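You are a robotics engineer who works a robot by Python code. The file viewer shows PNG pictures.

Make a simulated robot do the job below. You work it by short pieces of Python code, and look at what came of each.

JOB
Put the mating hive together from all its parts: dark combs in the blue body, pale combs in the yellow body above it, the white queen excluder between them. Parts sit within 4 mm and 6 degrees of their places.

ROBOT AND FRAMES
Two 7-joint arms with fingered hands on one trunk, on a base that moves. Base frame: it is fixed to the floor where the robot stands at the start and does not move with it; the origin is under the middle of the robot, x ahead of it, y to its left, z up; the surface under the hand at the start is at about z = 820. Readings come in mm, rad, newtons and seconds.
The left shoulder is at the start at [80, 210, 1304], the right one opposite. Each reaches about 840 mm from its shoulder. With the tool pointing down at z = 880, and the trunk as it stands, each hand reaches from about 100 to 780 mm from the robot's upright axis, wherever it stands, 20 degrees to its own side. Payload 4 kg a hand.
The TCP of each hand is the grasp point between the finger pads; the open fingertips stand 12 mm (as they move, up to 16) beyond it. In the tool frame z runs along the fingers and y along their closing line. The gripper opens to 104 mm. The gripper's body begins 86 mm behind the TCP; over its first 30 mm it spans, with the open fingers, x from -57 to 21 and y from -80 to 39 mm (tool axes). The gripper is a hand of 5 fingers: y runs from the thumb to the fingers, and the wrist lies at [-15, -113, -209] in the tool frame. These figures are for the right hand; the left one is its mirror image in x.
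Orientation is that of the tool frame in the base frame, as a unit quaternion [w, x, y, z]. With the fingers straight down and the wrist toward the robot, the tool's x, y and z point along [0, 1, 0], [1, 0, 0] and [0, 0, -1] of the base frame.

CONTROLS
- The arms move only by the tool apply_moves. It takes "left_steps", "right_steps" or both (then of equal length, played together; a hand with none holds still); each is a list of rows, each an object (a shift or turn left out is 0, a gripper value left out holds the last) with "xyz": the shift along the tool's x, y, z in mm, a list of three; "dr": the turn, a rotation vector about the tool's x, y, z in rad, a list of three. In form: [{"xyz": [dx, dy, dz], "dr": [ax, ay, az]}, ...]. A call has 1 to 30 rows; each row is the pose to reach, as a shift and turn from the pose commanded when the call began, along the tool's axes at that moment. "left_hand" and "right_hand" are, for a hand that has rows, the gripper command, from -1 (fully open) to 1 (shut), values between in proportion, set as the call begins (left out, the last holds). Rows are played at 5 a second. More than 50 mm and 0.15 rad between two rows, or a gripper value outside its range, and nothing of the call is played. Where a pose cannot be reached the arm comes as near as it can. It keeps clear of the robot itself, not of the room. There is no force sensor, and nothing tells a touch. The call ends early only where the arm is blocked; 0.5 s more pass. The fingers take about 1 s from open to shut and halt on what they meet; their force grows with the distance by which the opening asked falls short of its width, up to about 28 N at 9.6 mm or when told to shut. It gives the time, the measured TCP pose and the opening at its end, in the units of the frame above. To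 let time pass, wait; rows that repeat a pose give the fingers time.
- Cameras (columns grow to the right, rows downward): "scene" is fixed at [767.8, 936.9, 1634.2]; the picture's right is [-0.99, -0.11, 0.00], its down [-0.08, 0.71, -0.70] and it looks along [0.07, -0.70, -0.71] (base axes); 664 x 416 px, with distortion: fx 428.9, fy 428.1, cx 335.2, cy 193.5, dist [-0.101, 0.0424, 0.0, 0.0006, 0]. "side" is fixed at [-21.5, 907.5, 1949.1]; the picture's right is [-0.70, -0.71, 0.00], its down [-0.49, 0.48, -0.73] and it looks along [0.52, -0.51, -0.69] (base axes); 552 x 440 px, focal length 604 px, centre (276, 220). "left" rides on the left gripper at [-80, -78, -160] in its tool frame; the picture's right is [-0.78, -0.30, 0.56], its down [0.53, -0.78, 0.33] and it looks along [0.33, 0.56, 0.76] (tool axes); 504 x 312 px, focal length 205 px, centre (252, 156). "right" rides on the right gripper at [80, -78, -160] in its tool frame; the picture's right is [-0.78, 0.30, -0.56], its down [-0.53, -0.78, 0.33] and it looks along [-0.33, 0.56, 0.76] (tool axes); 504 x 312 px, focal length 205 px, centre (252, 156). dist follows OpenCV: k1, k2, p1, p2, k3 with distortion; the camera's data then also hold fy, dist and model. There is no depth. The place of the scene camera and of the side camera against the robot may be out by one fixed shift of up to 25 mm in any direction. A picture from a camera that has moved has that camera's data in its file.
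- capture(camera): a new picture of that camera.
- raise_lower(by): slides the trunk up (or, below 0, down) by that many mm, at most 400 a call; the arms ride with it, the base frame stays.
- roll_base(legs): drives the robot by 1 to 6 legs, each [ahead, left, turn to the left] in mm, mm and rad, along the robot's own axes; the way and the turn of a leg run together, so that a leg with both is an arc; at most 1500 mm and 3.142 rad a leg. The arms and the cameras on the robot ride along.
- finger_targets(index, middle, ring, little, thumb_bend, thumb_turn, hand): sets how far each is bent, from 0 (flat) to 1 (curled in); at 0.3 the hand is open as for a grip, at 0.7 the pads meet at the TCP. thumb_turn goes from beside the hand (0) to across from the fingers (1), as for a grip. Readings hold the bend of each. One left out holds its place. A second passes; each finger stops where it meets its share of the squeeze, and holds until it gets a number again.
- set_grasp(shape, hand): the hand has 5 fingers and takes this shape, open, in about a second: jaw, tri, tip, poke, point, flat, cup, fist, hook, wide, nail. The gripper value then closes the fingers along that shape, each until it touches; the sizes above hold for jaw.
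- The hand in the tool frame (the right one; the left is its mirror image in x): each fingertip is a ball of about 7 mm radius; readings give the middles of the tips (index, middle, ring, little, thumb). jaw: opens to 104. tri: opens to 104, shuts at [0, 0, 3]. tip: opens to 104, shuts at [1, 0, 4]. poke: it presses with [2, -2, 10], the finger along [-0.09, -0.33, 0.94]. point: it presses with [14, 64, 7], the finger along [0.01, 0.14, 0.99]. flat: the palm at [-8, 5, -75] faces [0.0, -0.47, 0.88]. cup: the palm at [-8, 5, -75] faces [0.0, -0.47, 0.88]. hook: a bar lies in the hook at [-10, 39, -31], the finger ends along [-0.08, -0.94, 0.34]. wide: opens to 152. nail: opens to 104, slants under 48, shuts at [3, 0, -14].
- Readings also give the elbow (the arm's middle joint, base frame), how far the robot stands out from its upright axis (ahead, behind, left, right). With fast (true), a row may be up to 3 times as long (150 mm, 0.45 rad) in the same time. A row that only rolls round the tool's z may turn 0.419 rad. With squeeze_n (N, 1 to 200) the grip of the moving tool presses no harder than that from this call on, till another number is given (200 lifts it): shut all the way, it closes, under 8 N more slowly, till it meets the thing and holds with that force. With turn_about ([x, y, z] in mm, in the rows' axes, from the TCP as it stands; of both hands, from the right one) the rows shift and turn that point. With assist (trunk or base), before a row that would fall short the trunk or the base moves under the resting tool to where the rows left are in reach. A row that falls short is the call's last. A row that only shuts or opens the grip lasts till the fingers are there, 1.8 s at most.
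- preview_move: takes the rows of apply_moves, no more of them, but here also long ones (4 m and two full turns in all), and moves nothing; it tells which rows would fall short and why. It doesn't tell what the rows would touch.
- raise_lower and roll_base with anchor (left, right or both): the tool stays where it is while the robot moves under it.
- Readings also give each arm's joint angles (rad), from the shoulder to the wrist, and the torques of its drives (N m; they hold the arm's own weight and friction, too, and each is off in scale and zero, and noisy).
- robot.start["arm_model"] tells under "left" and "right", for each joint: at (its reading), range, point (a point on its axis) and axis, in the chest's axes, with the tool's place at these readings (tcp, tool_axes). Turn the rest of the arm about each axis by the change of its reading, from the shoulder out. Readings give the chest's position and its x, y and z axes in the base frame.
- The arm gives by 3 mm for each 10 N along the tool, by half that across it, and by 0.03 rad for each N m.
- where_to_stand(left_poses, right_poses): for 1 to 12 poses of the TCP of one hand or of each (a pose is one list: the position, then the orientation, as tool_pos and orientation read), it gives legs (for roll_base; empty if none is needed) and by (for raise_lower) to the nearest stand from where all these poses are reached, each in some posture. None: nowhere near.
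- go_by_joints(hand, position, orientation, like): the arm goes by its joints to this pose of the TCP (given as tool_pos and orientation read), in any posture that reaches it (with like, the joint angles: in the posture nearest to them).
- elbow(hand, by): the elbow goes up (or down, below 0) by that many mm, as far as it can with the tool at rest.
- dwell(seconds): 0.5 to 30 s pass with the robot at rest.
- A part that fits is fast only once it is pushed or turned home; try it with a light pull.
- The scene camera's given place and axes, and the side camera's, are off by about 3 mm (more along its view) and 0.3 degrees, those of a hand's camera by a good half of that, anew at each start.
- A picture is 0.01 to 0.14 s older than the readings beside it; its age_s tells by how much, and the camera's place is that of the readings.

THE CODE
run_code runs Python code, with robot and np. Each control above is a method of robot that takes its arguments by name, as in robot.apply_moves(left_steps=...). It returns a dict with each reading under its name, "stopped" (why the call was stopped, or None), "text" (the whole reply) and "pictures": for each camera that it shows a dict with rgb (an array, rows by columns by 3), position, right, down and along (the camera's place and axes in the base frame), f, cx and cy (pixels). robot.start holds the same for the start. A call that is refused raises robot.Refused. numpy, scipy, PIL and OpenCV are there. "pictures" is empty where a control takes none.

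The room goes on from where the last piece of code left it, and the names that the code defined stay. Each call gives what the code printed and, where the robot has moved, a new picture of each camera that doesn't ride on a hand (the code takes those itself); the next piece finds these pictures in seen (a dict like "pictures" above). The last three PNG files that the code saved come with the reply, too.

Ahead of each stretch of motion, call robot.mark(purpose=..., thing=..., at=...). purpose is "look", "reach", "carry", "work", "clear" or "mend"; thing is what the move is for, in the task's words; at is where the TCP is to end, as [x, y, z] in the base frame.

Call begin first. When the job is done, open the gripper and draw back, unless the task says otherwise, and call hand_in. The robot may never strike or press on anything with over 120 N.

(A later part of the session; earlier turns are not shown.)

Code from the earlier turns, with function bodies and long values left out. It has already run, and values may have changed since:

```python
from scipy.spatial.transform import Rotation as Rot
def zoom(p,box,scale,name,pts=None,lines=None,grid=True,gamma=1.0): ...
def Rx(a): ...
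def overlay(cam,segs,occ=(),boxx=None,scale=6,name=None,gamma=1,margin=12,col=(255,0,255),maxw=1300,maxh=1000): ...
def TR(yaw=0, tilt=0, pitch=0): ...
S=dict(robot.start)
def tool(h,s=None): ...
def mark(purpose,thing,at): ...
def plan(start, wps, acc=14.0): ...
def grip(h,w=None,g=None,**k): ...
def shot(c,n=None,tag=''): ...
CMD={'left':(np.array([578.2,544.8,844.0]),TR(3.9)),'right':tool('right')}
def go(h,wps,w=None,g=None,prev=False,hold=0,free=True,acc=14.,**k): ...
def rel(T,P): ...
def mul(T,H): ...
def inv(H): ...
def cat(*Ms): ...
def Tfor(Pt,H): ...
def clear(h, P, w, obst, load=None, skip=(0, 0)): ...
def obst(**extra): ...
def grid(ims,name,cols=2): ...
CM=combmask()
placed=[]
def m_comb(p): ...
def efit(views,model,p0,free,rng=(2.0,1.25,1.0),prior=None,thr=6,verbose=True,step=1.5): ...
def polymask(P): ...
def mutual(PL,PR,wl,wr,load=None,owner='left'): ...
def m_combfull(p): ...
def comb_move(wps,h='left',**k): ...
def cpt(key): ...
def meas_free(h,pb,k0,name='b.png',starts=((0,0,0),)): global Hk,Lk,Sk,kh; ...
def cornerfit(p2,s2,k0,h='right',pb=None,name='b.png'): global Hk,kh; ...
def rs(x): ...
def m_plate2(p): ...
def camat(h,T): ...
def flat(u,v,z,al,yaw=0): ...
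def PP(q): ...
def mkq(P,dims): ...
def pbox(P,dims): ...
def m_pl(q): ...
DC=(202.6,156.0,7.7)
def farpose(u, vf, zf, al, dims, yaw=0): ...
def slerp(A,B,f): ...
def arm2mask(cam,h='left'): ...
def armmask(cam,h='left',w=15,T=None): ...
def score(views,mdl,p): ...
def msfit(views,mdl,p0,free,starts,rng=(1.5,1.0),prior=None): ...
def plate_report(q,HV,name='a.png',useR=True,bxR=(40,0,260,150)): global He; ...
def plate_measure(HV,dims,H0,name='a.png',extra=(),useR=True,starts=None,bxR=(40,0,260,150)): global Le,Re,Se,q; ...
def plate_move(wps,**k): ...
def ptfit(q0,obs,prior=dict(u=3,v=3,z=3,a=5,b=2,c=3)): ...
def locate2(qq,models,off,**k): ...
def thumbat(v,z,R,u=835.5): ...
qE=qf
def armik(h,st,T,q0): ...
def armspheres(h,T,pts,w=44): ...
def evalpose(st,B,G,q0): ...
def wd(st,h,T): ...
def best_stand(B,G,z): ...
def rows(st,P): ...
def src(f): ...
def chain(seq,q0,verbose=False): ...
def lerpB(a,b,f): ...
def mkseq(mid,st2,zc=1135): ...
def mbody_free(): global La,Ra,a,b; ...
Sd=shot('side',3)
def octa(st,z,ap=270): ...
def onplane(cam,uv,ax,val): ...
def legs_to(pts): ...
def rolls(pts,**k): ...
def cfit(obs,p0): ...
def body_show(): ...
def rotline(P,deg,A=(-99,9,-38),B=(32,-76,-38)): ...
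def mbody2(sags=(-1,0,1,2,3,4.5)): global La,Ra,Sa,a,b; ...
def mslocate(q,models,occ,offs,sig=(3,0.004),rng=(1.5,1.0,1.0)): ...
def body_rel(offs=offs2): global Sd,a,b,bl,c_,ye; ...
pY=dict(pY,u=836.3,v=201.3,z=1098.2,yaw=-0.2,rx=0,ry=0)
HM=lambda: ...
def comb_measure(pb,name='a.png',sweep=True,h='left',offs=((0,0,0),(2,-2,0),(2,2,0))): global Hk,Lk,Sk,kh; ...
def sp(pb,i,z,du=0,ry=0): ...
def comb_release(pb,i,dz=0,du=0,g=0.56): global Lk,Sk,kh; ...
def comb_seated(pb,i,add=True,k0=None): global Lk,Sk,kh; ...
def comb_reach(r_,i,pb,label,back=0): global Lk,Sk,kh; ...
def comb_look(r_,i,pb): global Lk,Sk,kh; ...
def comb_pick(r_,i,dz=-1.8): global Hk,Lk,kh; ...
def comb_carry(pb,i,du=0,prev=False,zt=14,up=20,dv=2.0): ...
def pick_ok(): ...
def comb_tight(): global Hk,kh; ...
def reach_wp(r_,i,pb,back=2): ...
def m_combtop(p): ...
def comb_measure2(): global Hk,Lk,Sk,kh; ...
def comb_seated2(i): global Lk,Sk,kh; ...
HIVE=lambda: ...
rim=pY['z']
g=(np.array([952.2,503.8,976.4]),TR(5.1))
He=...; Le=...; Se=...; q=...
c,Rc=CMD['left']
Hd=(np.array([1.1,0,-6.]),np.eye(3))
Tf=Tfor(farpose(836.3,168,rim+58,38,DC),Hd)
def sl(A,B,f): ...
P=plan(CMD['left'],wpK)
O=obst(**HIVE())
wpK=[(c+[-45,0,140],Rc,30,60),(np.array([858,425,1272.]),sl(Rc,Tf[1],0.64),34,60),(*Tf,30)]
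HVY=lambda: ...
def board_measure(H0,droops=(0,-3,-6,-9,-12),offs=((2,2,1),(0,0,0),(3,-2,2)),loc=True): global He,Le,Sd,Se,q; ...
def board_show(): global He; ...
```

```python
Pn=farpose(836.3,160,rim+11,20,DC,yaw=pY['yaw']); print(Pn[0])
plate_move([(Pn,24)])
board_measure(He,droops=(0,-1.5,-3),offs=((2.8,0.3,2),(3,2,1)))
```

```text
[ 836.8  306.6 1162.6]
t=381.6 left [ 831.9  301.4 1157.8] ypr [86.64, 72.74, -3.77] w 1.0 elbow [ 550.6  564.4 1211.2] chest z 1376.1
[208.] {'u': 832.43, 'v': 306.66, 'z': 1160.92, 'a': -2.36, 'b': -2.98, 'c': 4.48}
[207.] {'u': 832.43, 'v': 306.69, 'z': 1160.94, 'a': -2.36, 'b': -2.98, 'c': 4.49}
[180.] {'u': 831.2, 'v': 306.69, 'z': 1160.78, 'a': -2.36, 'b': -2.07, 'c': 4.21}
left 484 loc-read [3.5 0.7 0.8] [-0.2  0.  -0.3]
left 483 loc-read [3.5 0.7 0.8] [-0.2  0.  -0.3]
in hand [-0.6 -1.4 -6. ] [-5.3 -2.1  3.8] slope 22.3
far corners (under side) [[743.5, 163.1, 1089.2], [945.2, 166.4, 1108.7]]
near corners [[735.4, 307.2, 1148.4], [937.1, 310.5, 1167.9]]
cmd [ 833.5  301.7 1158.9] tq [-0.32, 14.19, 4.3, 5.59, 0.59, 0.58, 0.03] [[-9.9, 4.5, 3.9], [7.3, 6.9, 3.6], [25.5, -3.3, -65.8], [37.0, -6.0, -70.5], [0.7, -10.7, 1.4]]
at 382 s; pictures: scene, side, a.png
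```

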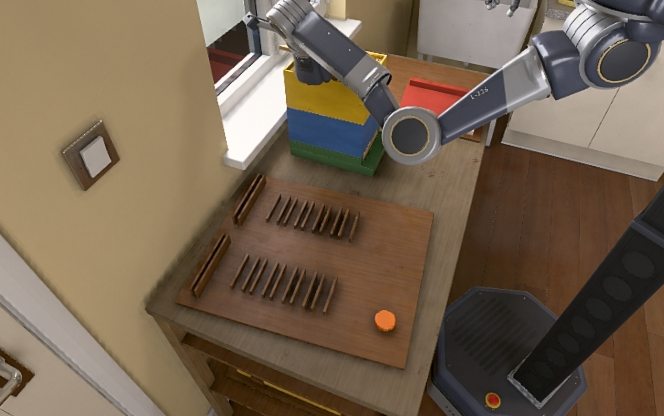

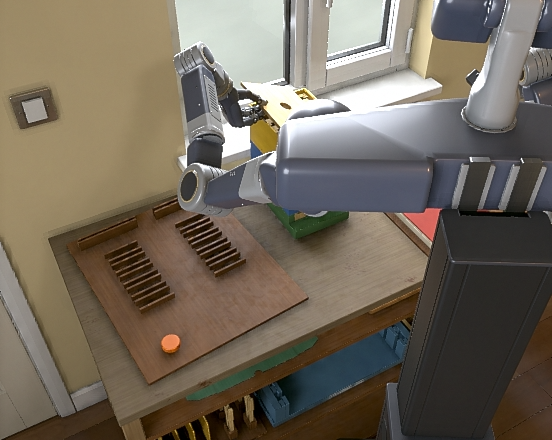

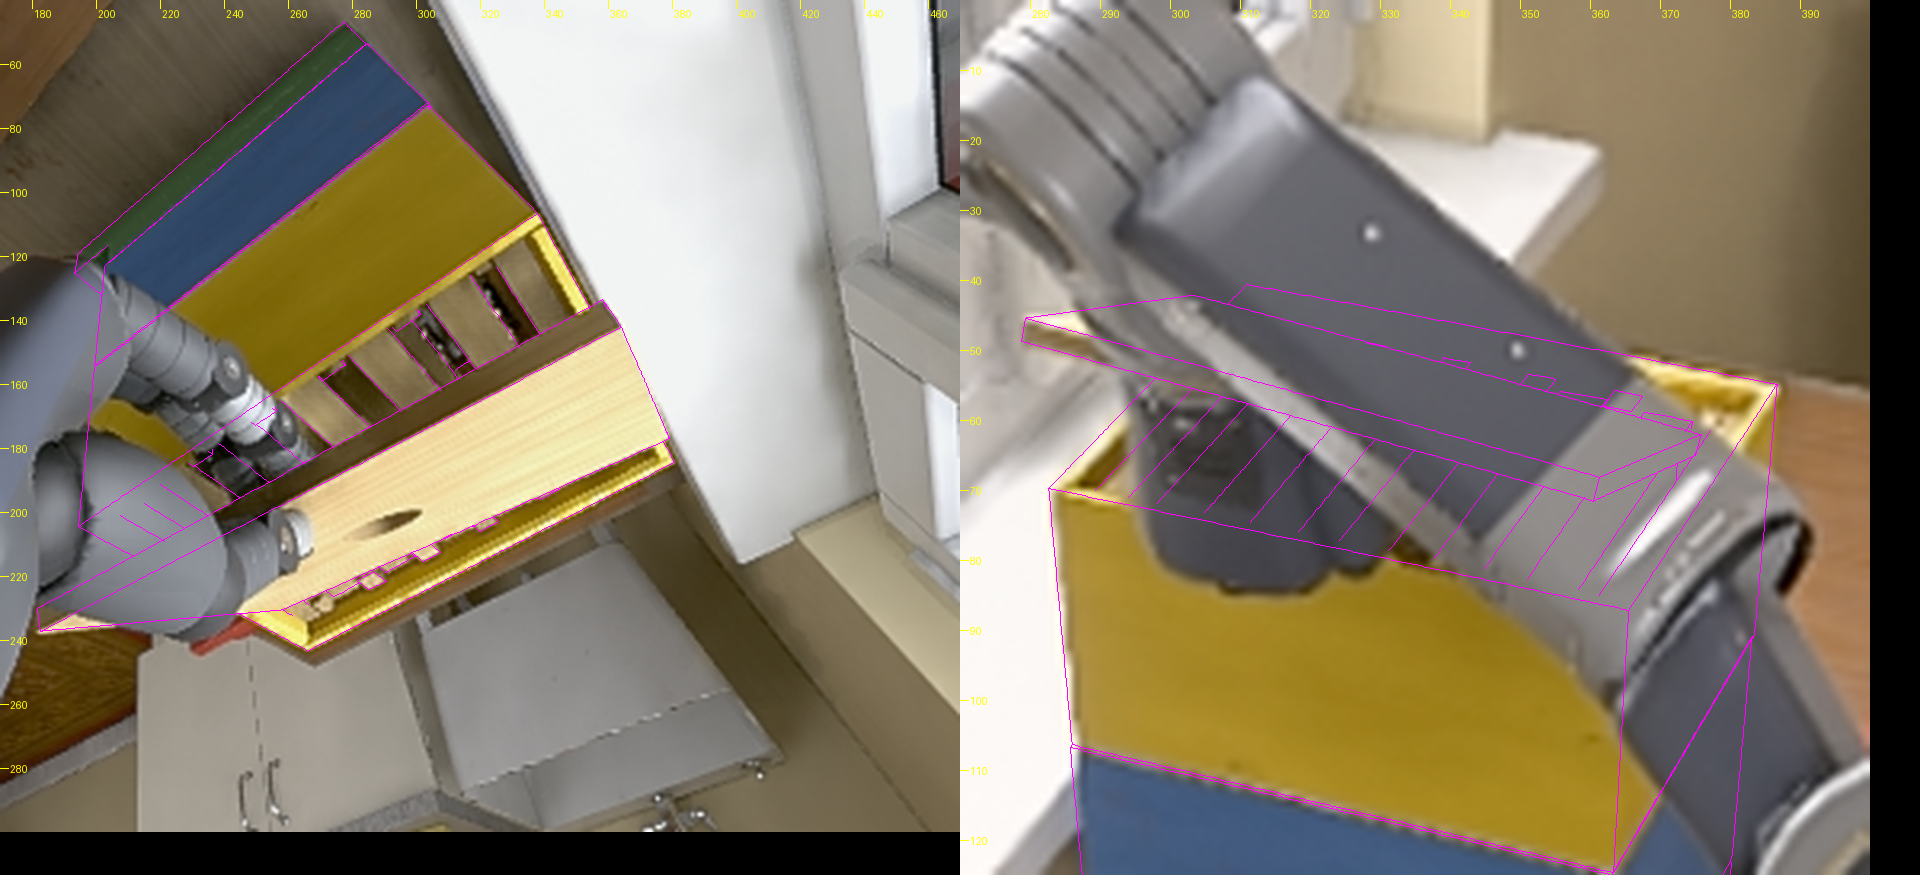

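```python
Pn=farpose(836.3,160,rim+7,20,DC,yaw=pY['yaw'])
plate_move([(Pn,14)],g=1.0,squeeze_n=18)
board_measure(He,droops=(0,-1.5,-3),offs=((3.3,0.6,1),))
```

```text
t=382.8 left [ 834.1  300.9 1154.8] ypr [106.45, 74.59, 18.07] w 2.5 elbow [ 565.3  556.5 1220.5] chest z 1376.1
[184.] {'u': 834.52, 'v': 303.98, 'z': 1159.51, 'a': -2.7, 'b': 0.81, 'c': -1.52}
[182.] {'u': 834.52, 'v': 303.89, 'z': 1159.43, 'a': -2.69, 'b': 0.8, 'c': -1.51}
[182.] {'u': 834.52, 'v': 303.9, 'z': 1159.43, 'a': -2.69, 'b': 0.78, 'c': -1.5}
left 565 loc-read [ 5.2  1.4 -0.5] [-0.3 -0.1 -0.3]
in hand [ 0.  -3.8 -4.2] [-8.  -1.4  2.2] slope 22.8
far corners (under side) [[735.3, 163.6, 1098.8], [937.8, 162.5, 1091.4]]
near corners [[738.4, 307.4, 1159.2], [940.8, 306.3, 1151.8]]
cmd [ 834.   300.9 1156.3] tq [-0.21, 14.94, 4.53, 5.63, 0.73, 0.34, 0.06] [[-10.7, 5.3, 4.5], [8.6, 7.7, 3.8], [25.5, -3.3, -65.8], [37.0, -6.0, -70.5], [0.7, -10.7, 1.4]]
at 383 s; pictures: scene, side, a.png
```

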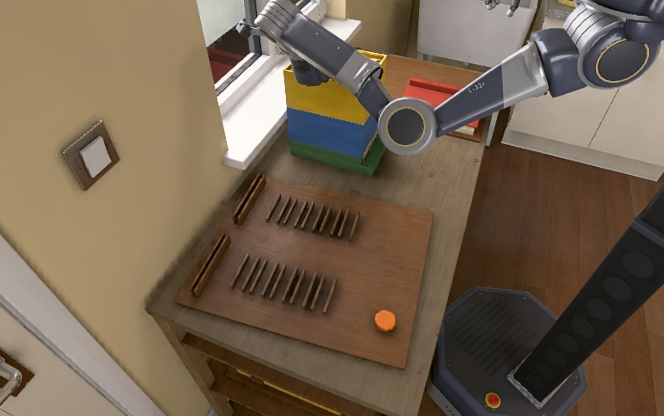

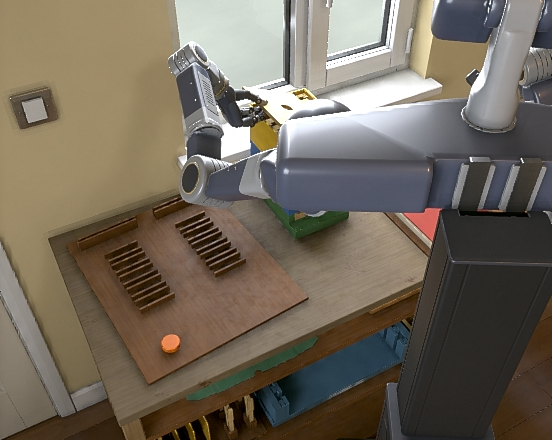

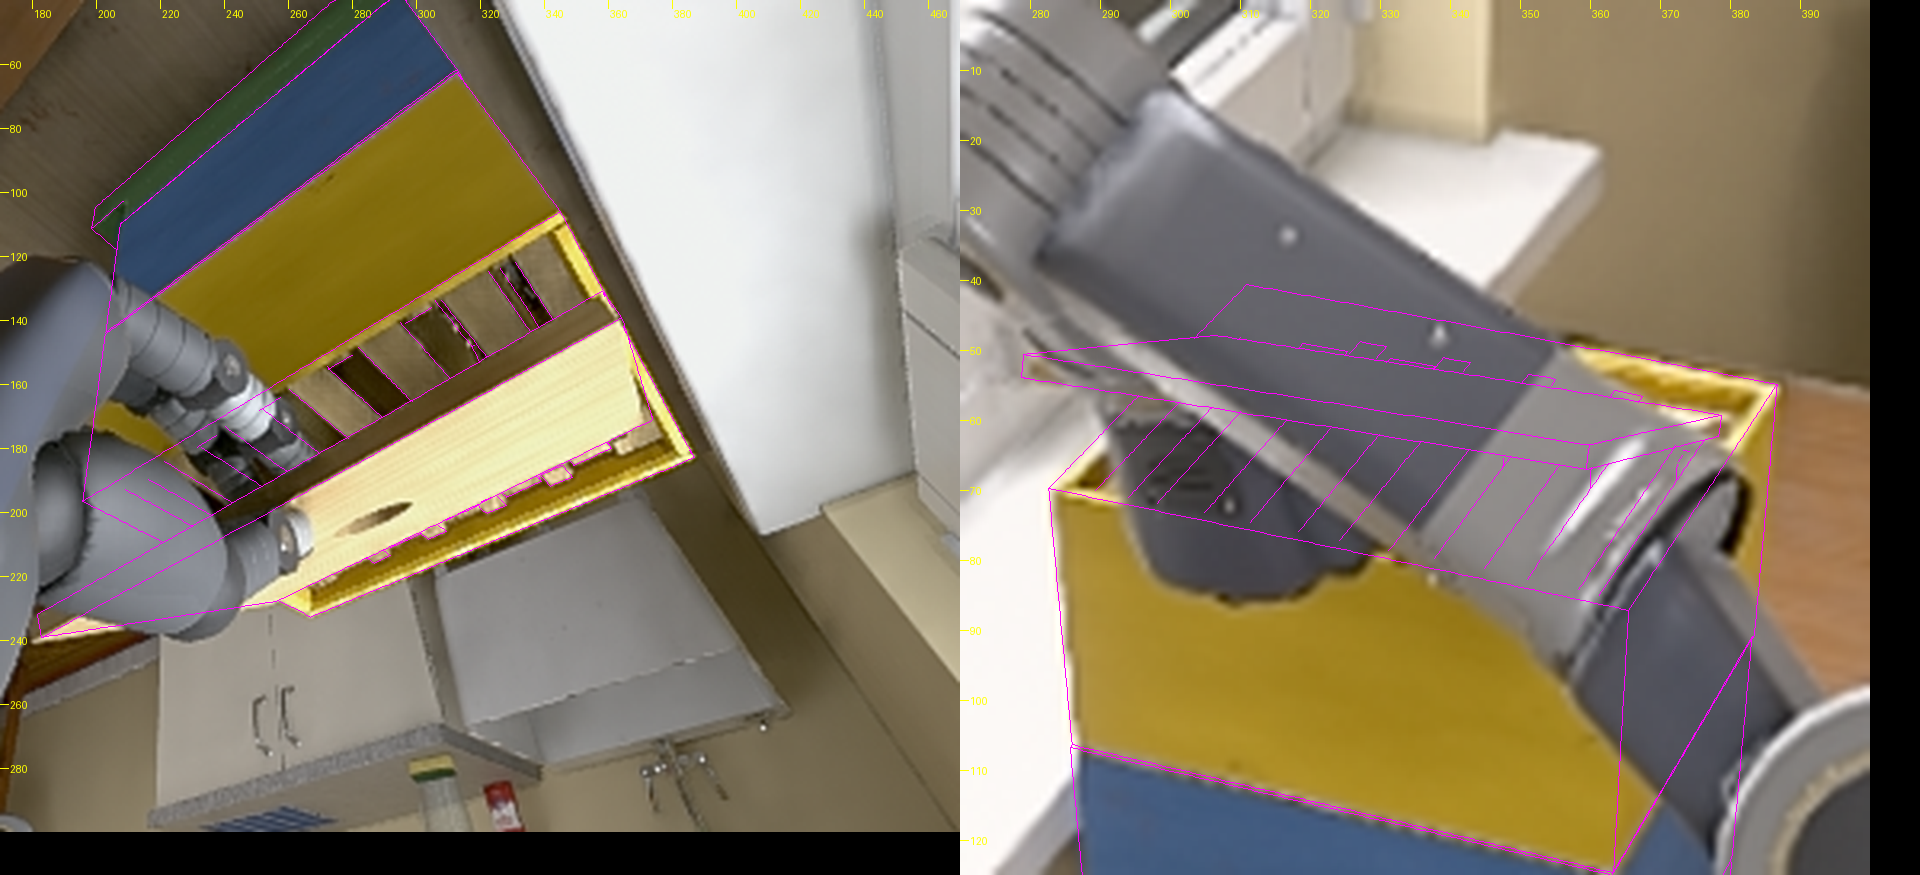

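```python
grid([zoom(Le,(335,120,395,190),13,None,gamma=1.3),zoom(Le,(170,205,275,250),9,None,gamma=1.3)],'a.png')
Sd=shot('side',8); overlay(Sd,*cat(m_pl(q),*HVY()),boxx=(228,72,328,142),scale=14,gamma=1.1,name='b.png');
```

```text
at 383 s; pictures: a.png, b.png
```

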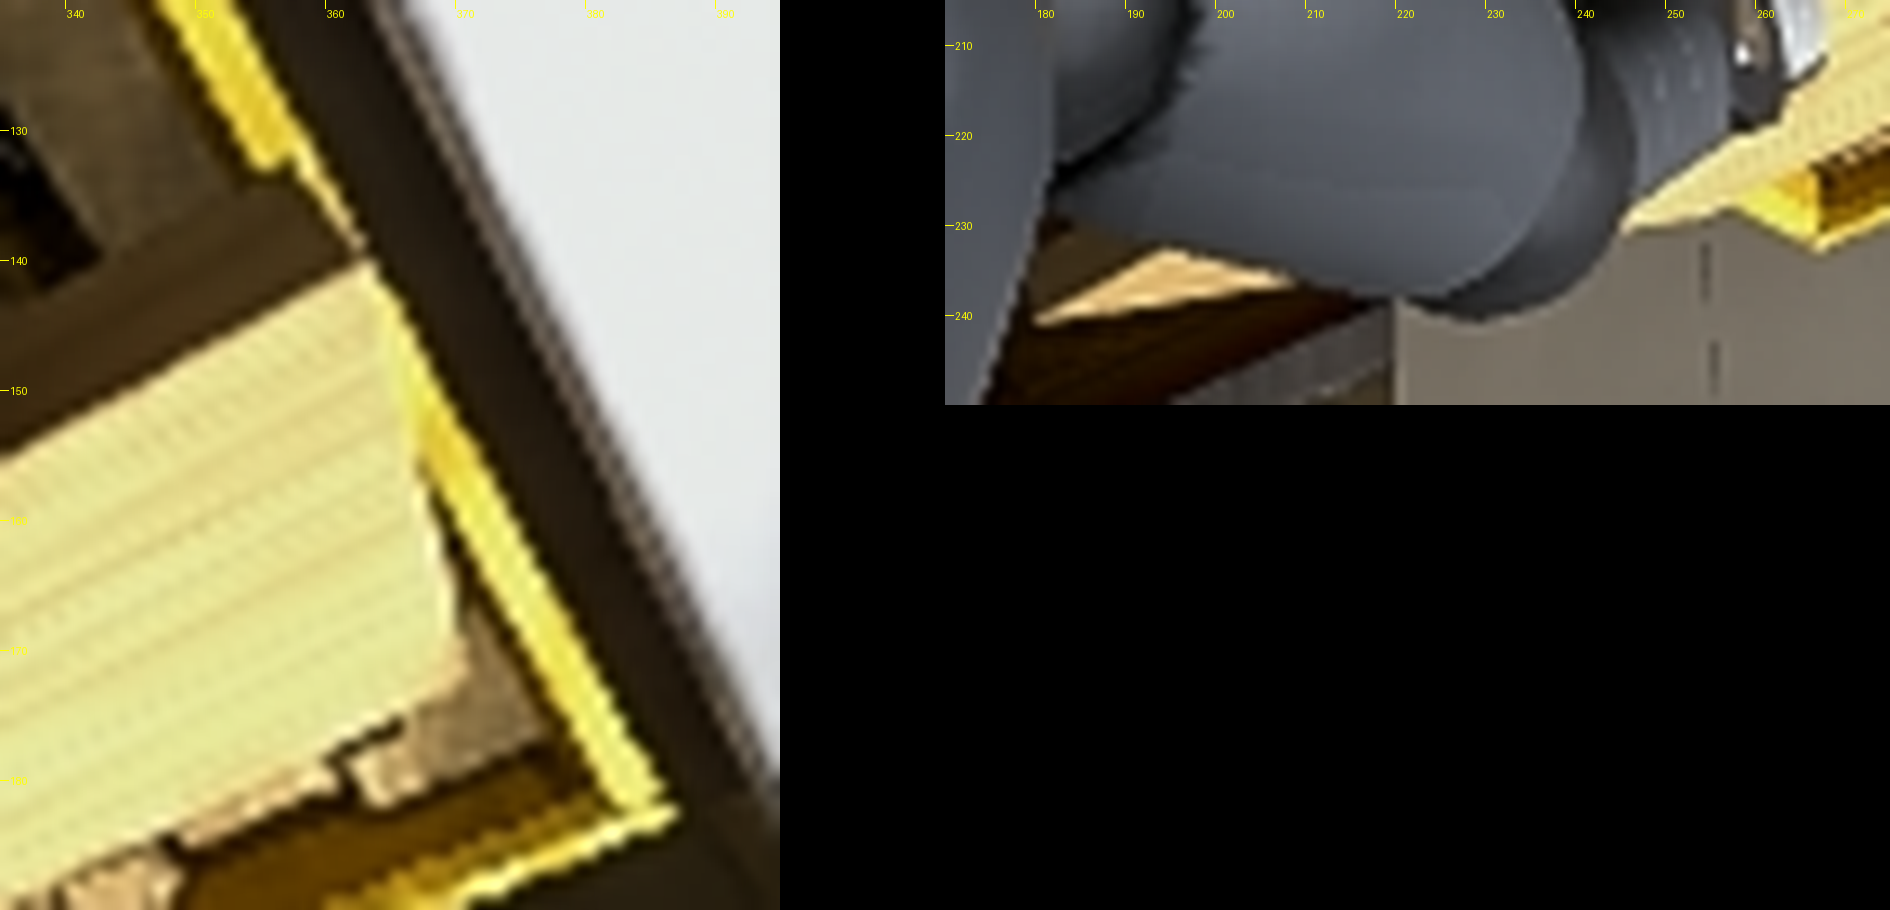

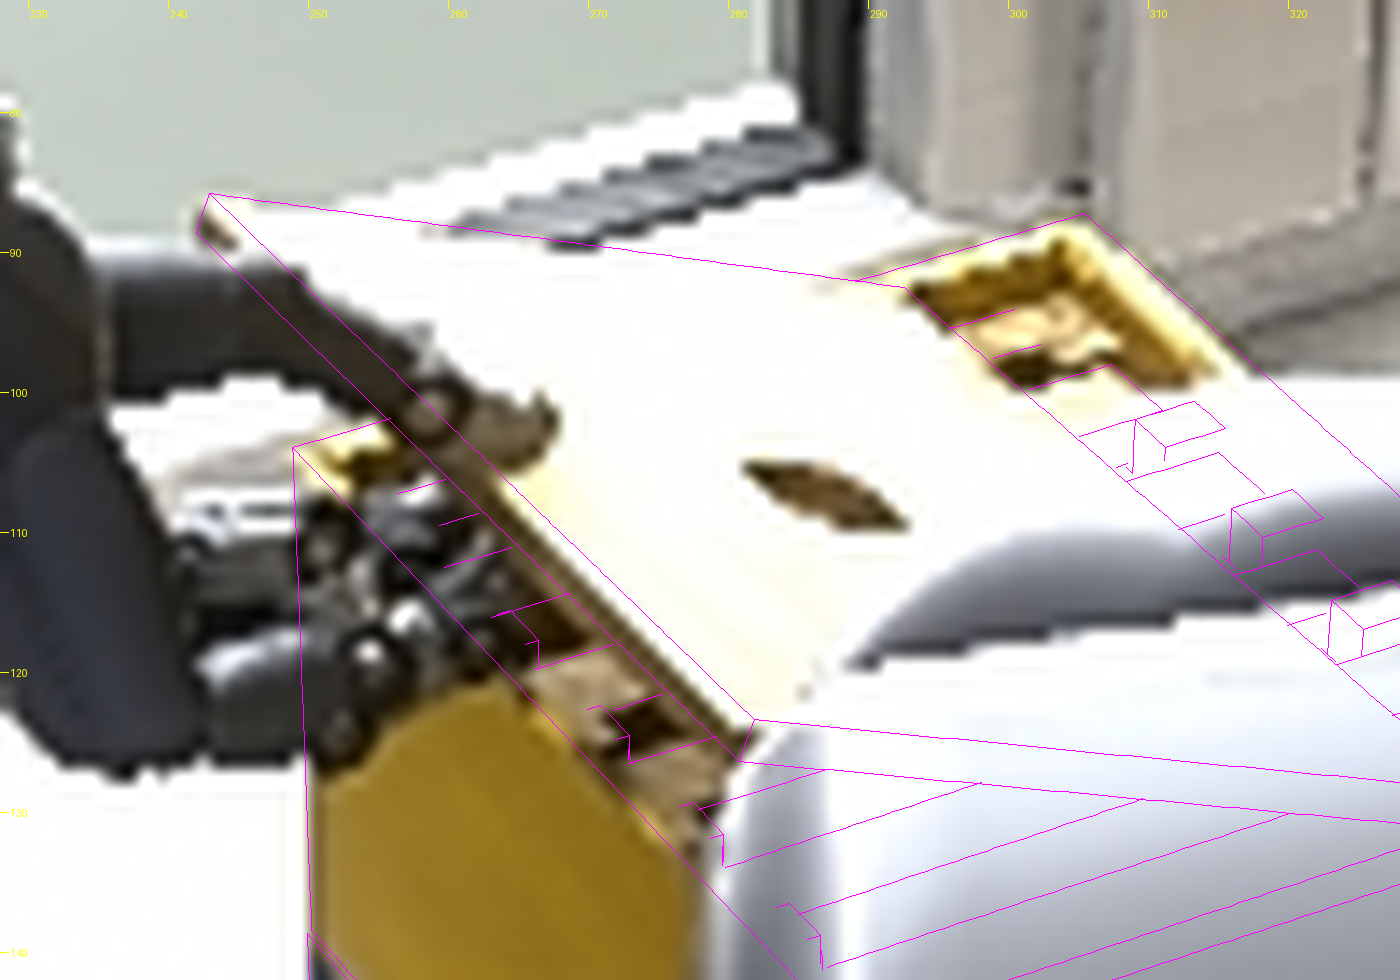

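```python
q=mkq(mul(Le['tool'],(np.array([-0.6,-1.5,-6]),He[1])),DC)
q=ptfit(q,[(Le,(-1,-1,0),(363.5,140)),(Le,(-1,1,0),(357.3,132)),(Le,(-1,-1,1),(371.2,172)),(Le,(1,-1,0),(179.5,241)),(Le,(1,-1,1),(257.5,228.3))],prior=dict(u=2,v=1,z=1,a=5,b=3,c=3))
board_show()
q=efit([Le],m_pl,q,['u','v','z','a','b','c'],rng=(1,1),prior=dict(u=1,v=0.7,z=0.7,a=1,b=1,c=1))
board_show()
```

```text
[ 838.7  306.6 1160.3   -0.2    0.4   -0.2] [-0.4  0.  -0.2 -0.3  1.2 -0.4  1.3 -0.4 -2.6  0.4 -0.4 -0.5  1.5 -0.   0.1 -0. ]
in hand [ 1.1 -4.6 -5.7] [-8.2 -1.1  2. ] slope 23.0
far corners (under side) [[733.3, 165.6, 1100.1], [935.8, 163.5, 1091.7]]
near corners [[737.4, 309.2, 1161.0], [939.8, 307.1, 1152.5]]
cmd [ 834.   300.9 1156.3] tq [-0.21, 14.94, 4.53, 5.63, 0.73, 0.34, 0.06] [[-10.7, 5.3, 4.5], [8.6, 7.7, 3.8], [25.5, -3.3, -65.8], [37.0, -6.0, -70.5], [0.7, -10.7, 1.4]]
{'u': 838.72, 'v': 306.66, 'z': 1160.14, 'a': -0.05, 'b': 0.88, 'c': -0.26} [(231, 0.12)]
in hand [ 1.1 -4.4 -5.6] [-8.  -0.6  1.9] slope 22.8
far corners (under side) [[732.0, 166.3, 1100.9], [934.3, 162.6, 1091.5]]
near corners [[737.4, 310.0, 1161.3], [939.8, 306.3, 1151.9]]
cmd [ 834.   300.9 1156.3] tq [-0.21, 14.94, 4.53, 5.63, 0.73, 0.34, 0.06] [[-10.7, 5.3, 4.5], [8.6, 7.7, 3.8], [25.5, -3.3, -65.8], [37.0, -6.0, -70.5], [0.7, -10.7, 1.4]]
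at 383 s; pictures: a.png
```

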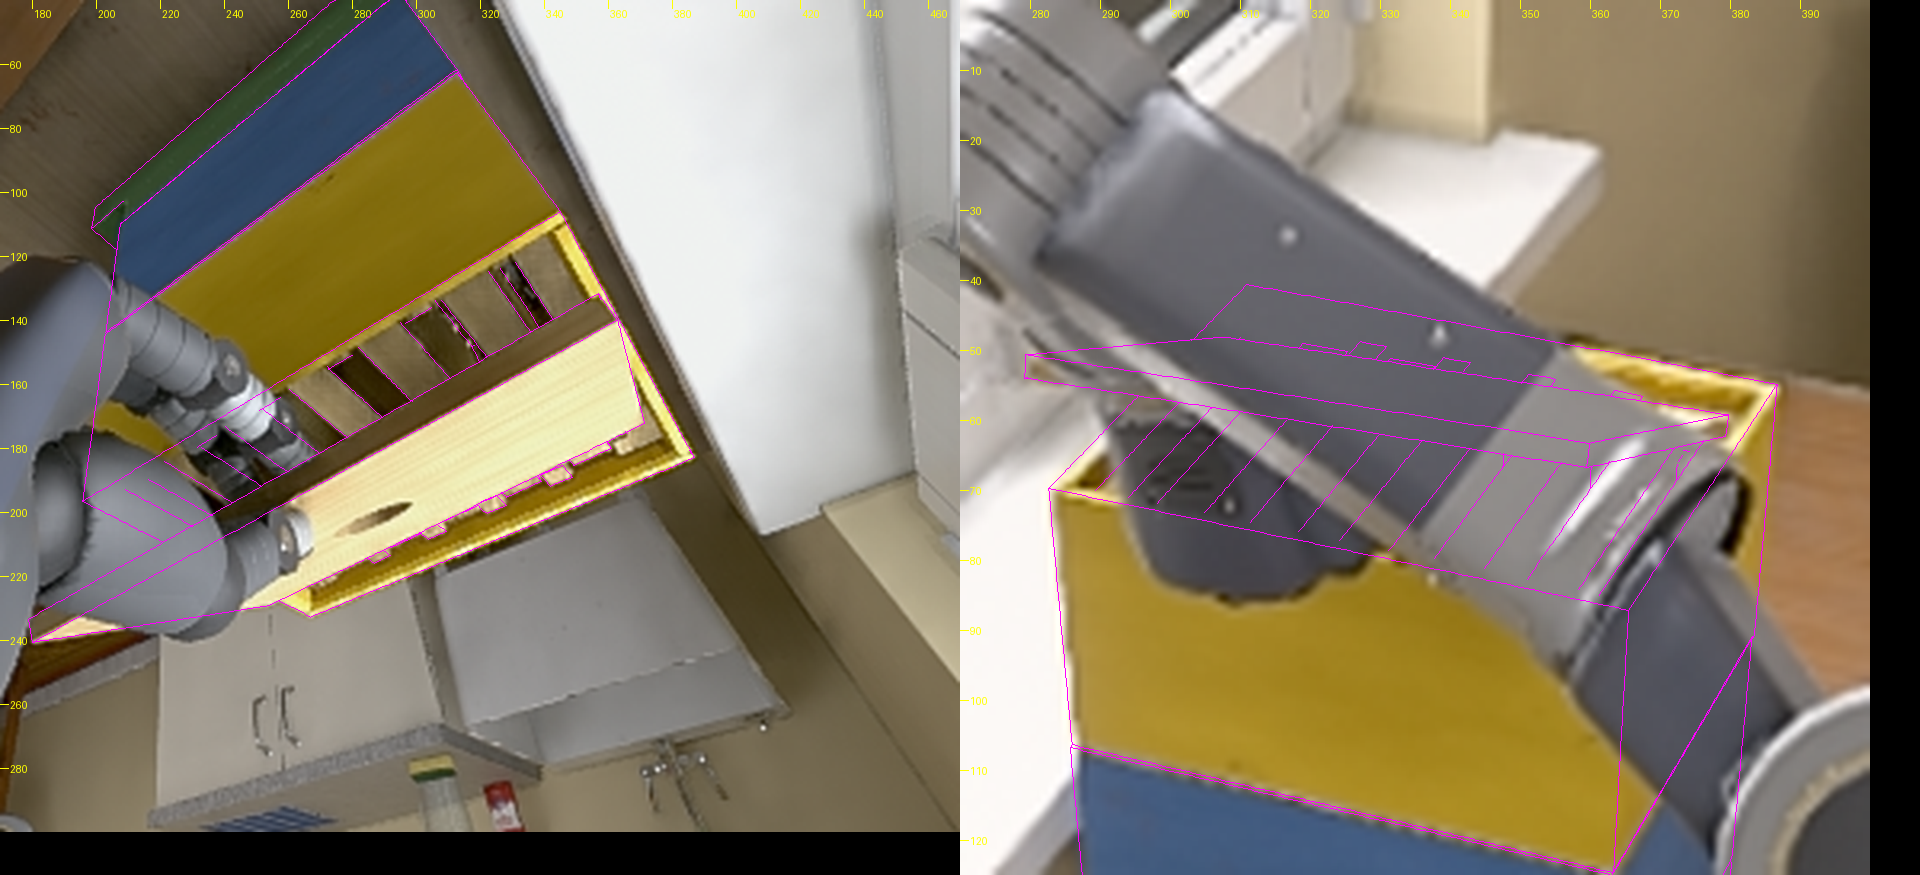

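```python
q['b']-=0.2
P1=farpose(837.3,163,1098.8,22,DC,yaw=pY['yaw']+0.3); P1=(P1[0],Rot.from_rotvec(P1[1][:,2]*np.radians(-1.8)).as_matrix()@P1[1])
print((np.array([(s*DC[0]/2,DC[2]/2,DC[1]) for s in(1,-1)])@P1[1].T+P1[0]).round(1),P1[0])
P2=farpose(836.9,161,1087.5,19,DC,yaw=pY['yaw']+0.2); print(P2[0])
if (P1[1]@[1,0,0])[2]>0:
    plate_move([(P1,5,1.5),(P2,7)])
    board_measure(He,droops=(0,-1.5,1.5),offs=((4.5,1.2,0),(3,1,1)))
```

```text
[[ 735.9  163.1 1098.2]
 [ 938.4  165.8 1092.3]] [ 837.   307.6 1157.2]
[ 836.9  308.5 1138.3]
t=384.5 left [ 833.8  302.4 1132.6] ypr [100.45, 78.7, 11.01] w 1.8 elbow [ 542.8  561.6 1196.4] chest z 1376.1
[201.] {'u': 834.74, 'v': 307.6, 'z': 1136.69, 'a': 1.64, 'b': 0.28, 'c': -0.02}
[201.] {'u': 834.73, 'v': 307.6, 'z': 1136.69, 'a': 1.64, 'b': 0.28, 'c': -0.02}
[201.] {'u': 834.73, 'v': 307.61, 'z': 1136.7, 'a': 1.64, 'b': 0.27, 'c': -0.02}
left 537 loc-read [3.5 2.2 0.8] [-0.1 -0.  -0.1]
left 537 loc-read [3.5 2.2 0.8] [-0.1 -0.  -0.1]
in hand [-0.8 -3.  -5.9] [-6.4 -0.3  1.9] slope 17.5
far corners (under side) [[735.4, 163.2, 1087.3], [937.9, 161.2, 1086.5]]
near corners [[737.0, 311.9, 1134.3], [939.5, 310.0, 1133.4]]
cmd [ 832.5  302.4 1134.6] tq [0.0, 13.54, 4.12, 6.21, 0.72, 0.41, 0.03] [[-10.7, 5.3, 4.5], [6.6, 5.2, 4.0], [25.5, -3.3, -65.8], [37.0, -6.0, -70.5], [-0.5, -11.3, 3.1]]
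at 384 s; pictures: scene, side, a.png
```

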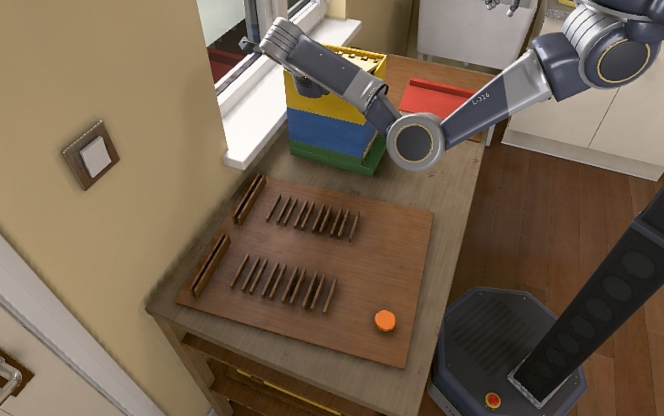

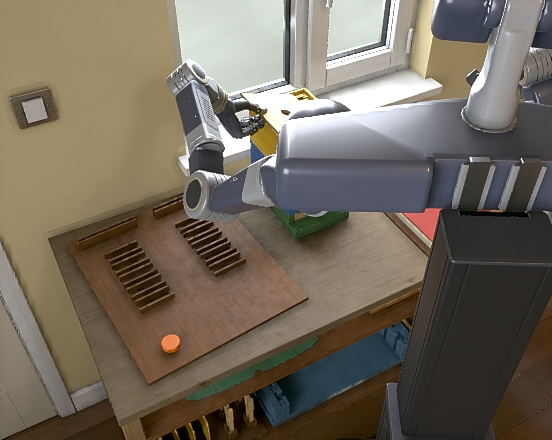

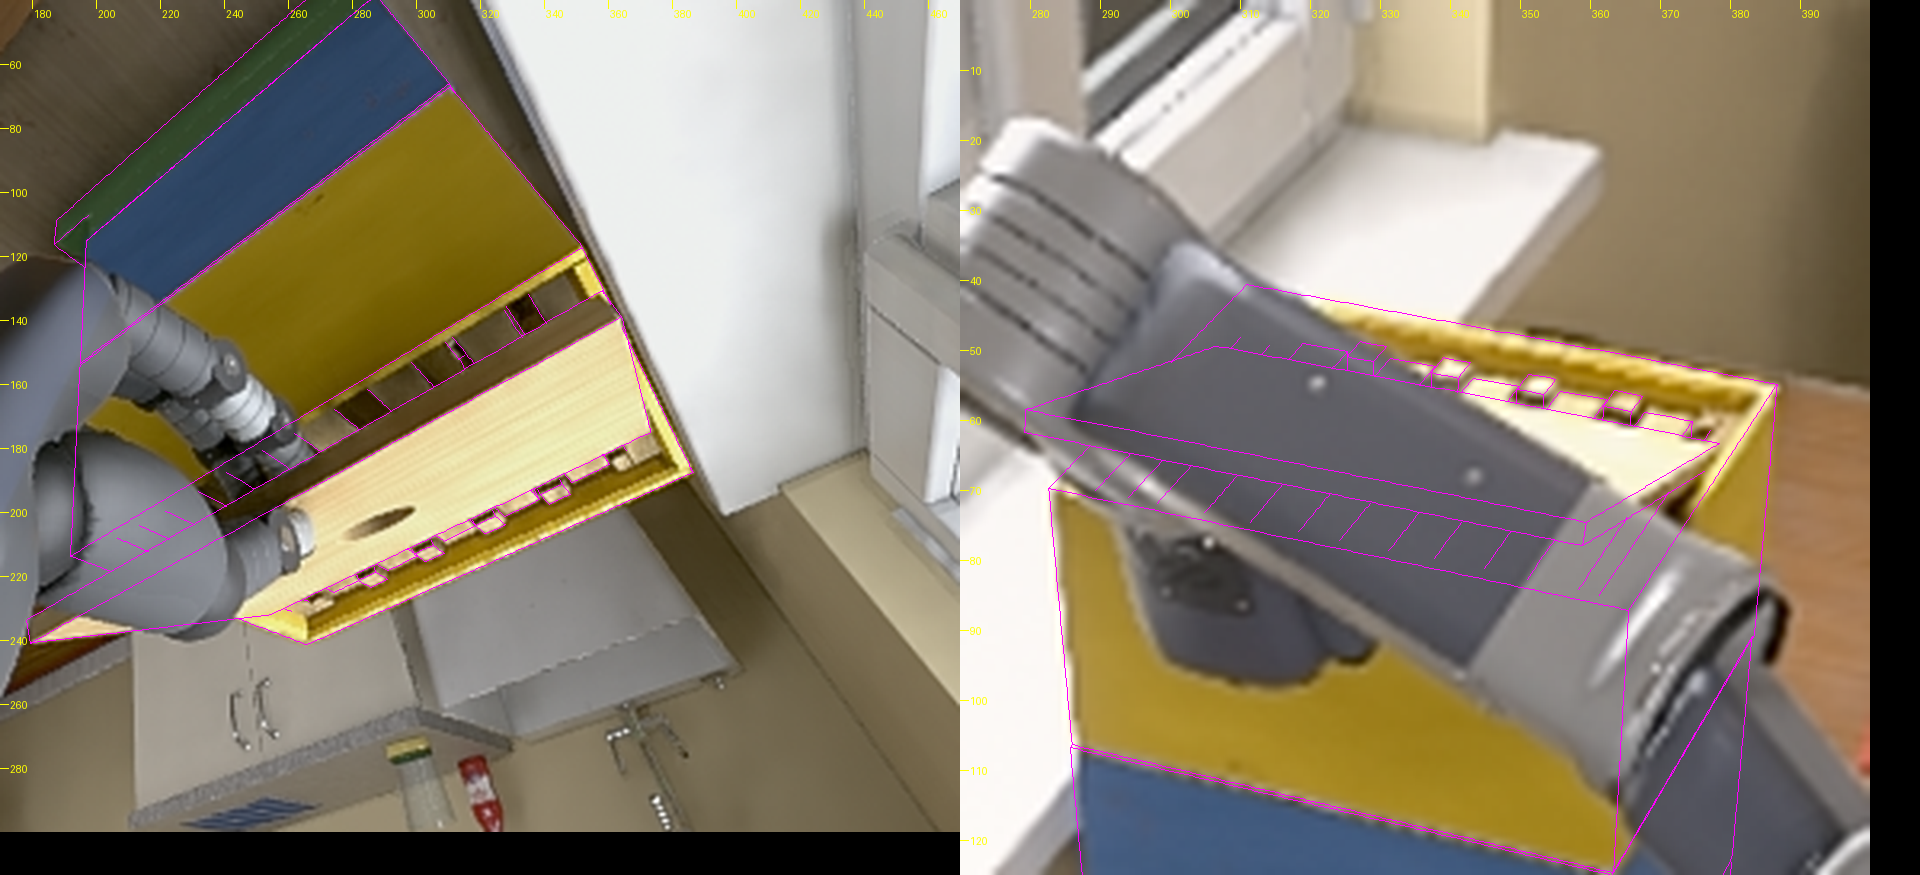

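```python
c,Rc=CMD['left']; go('left',[(c+[-1.7,0,-29],Rc,9)],free=False)
board_measure((He[0]+[0,2,0],He[1]@Rx(np.radians(11.5))),droops=(0,-1.5,1.5),offs=((3.5,2.2,0.8),))
```

```text
t=385.7 left [ 830.1  302.1 1104. ] ypr [100.49, 78.86, 11.06] w 2.0 elbow [ 536.9  560.4 1187.5] chest z 1376.9
[242.] {'u': 832.87, 'v': 308.17, 'z': 1105.77, 'a': 0.56, 'b': -1.13, 'c': 0.08}
[241.] {'u': 832.88, 'v': 308.14, 'z': 1105.75, 'a': 0.57, 'b': -1.12, 'c': 0.06}
[241.] {'u': 832.87, 'v': 308.16, 'z': 1105.76, 'a': 0.56, 'b': -1.13, 'c': 0.07}
left 431 loc-read [ 2.8  2.5 -0.3] [-0.3 -0.1 -0.3]
in hand [-2.6 -0.7 -6.3] [ 5.7 -1.2  1.9] slope 5.4
far corners (under side) [[735.9, 154.7, 1087.1], [938.5, 156.7, 1087.1]]
near corners [[734.4, 310.0, 1101.7], [937.0, 312.0, 1101.7]]
cmd [ 830.8  302.4 1105.6] tq [-0.59, 13.96, 3.87, 5.96, 0.67, 0.24, 0.01] [[-10.7, 5.3, 4.5], [6.6, 7.1, 4.0], [25.5, -3.3, -65.8], [37.0, -6.0, -70.5], [-1.6, -11.1, 1.8]]
at 386 s; pictures: scene, side, a.png
```

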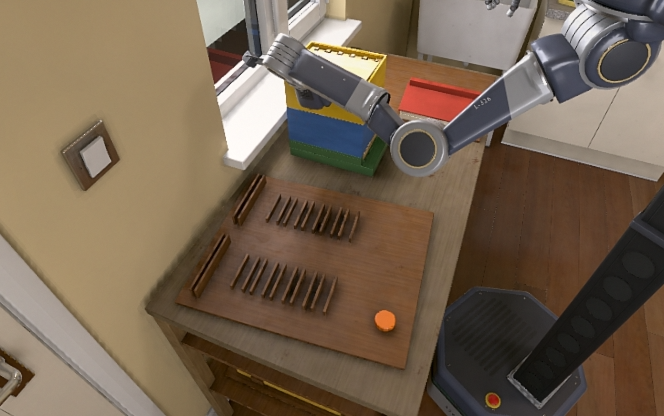

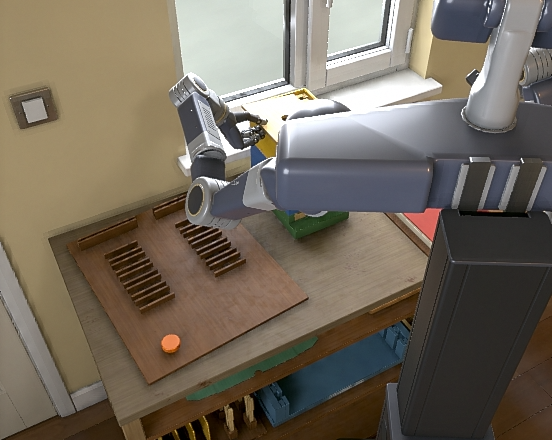

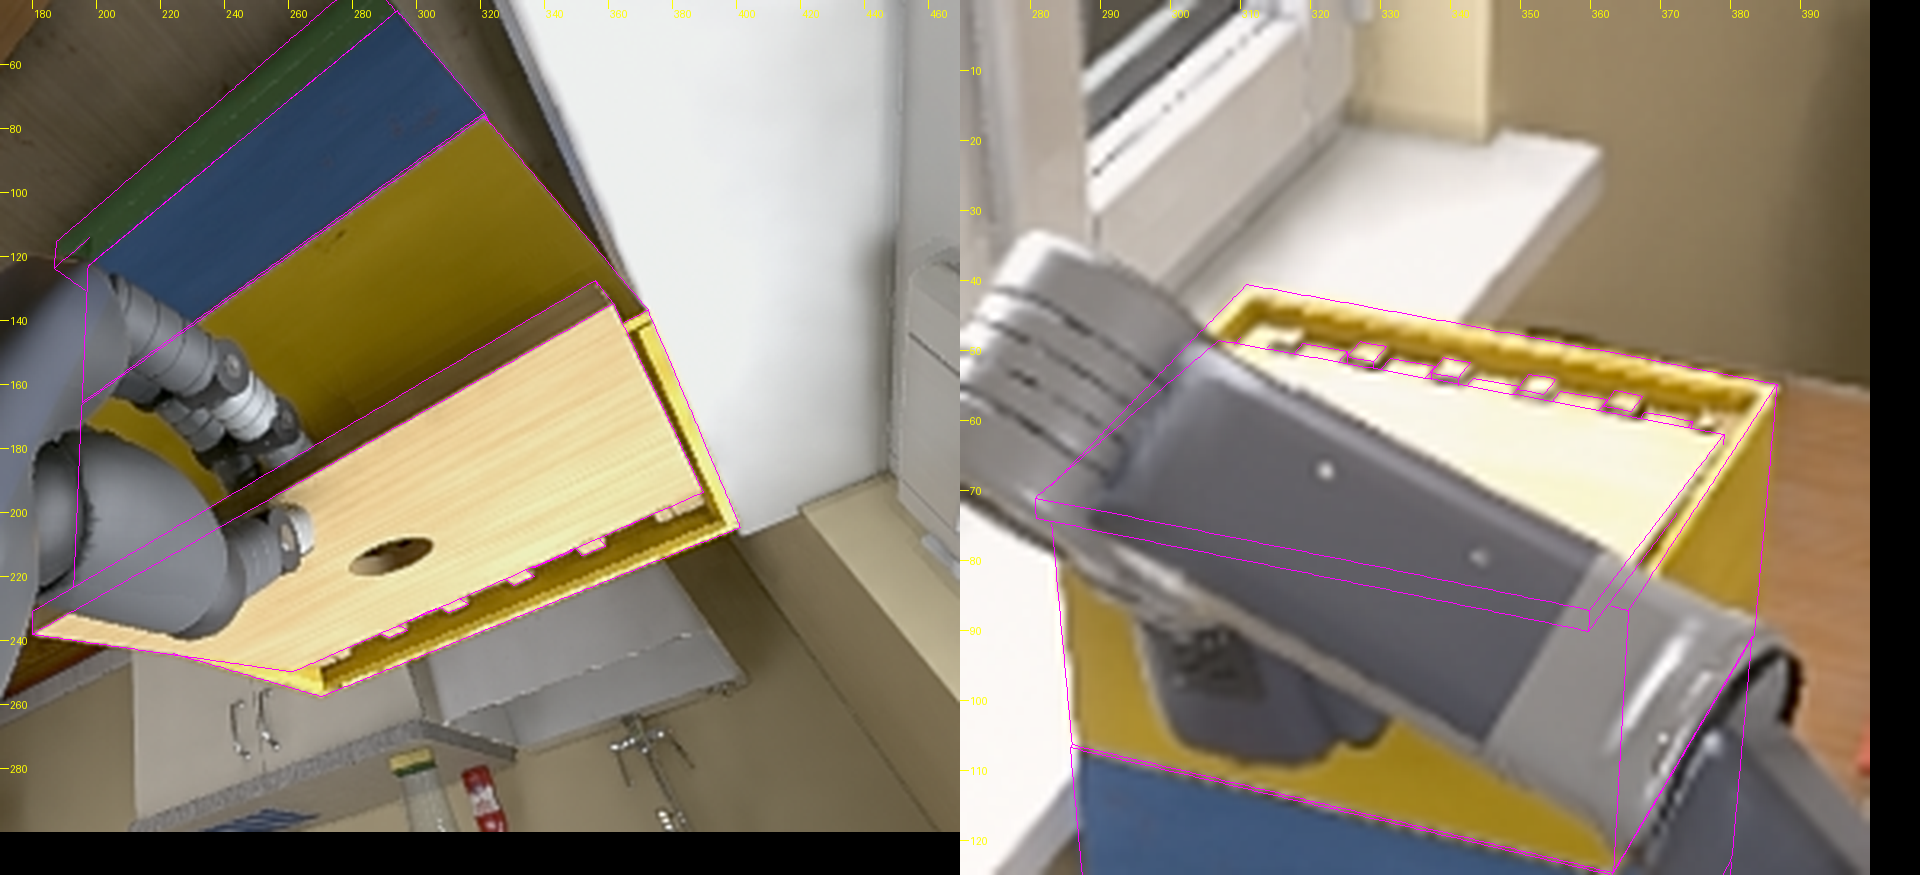

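```python
mark('clear','crown board',[834,335,1080]); grip('left',g=0.05)
board_measure(He,droops=(0,),offs=((2.8,2.5,0),))
th_=np.array(S['left_fingertips'][4])+[3,0,3]; print('thumb',Le['tool'][0]+Le['tool'][1]@th_,'loc-cmd',Le['tool'][0]-CMD['left'][0])
```

```text
t=387.6 left [ 830.   301.8 1104.4] ypr [100.58, 78.86, 10.97] w 48.7 elbow [ 537.1  561.5 1187.3] chest z 1376.9
[[-9.1, 31.1, 3.3], [9.2, 32.8, 4.0], [24.9, -6.7, -55.6], [37.0, -7.9, -62.2], [-0.1, -32.9, 2.0]]
[241.] {'u': 831.31, 'v': 309.58, 'z': 1104.32, 'a': 0.09, 'b': 0.21, 'c': 0.0}
[235.] {'u': 833.55, 'v': 310.16, 'z': 1104.74, 'a': 0.02, 'b': 0.13, 'c': 0.05}
[187.] {'u': 832.8, 'v': 303.84, 'z': 1108.27, 'a': -2.11, 'b': -0.28, 'c': 0.23}
left 444 loc-read [4.3 0.5 0.8] [-0.2 -0.1 -0.2]
in hand [-1.3  1.5 -7.7] [ 5.8 -1.   1.9] slope 5.2
far corners (under side) [[735.9, 154.1, 1087.0], [938.5, 156.1, 1087.0]]
near corners [[734.3, 309.4, 1101.3], [936.9, 311.4, 1101.3]]
cmd [ 830.8  302.4 1105.6] tq [-0.12, 13.16, 3.66, 5.79, 0.6, 0.28, 0.03] [[-9.1, 31.1, 3.3], [9.2, 32.8, 4.0], [24.9, -6.7, -55.6], [37.0, -7.9, -62.2], [-0.1, -32.9, 2.0]]
thumb [ 832.5  291.1 1136.6] loc-cmd [ 3.6 -0.1 -0.4]
at 388 s; pictures: scene, side, a.png
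```

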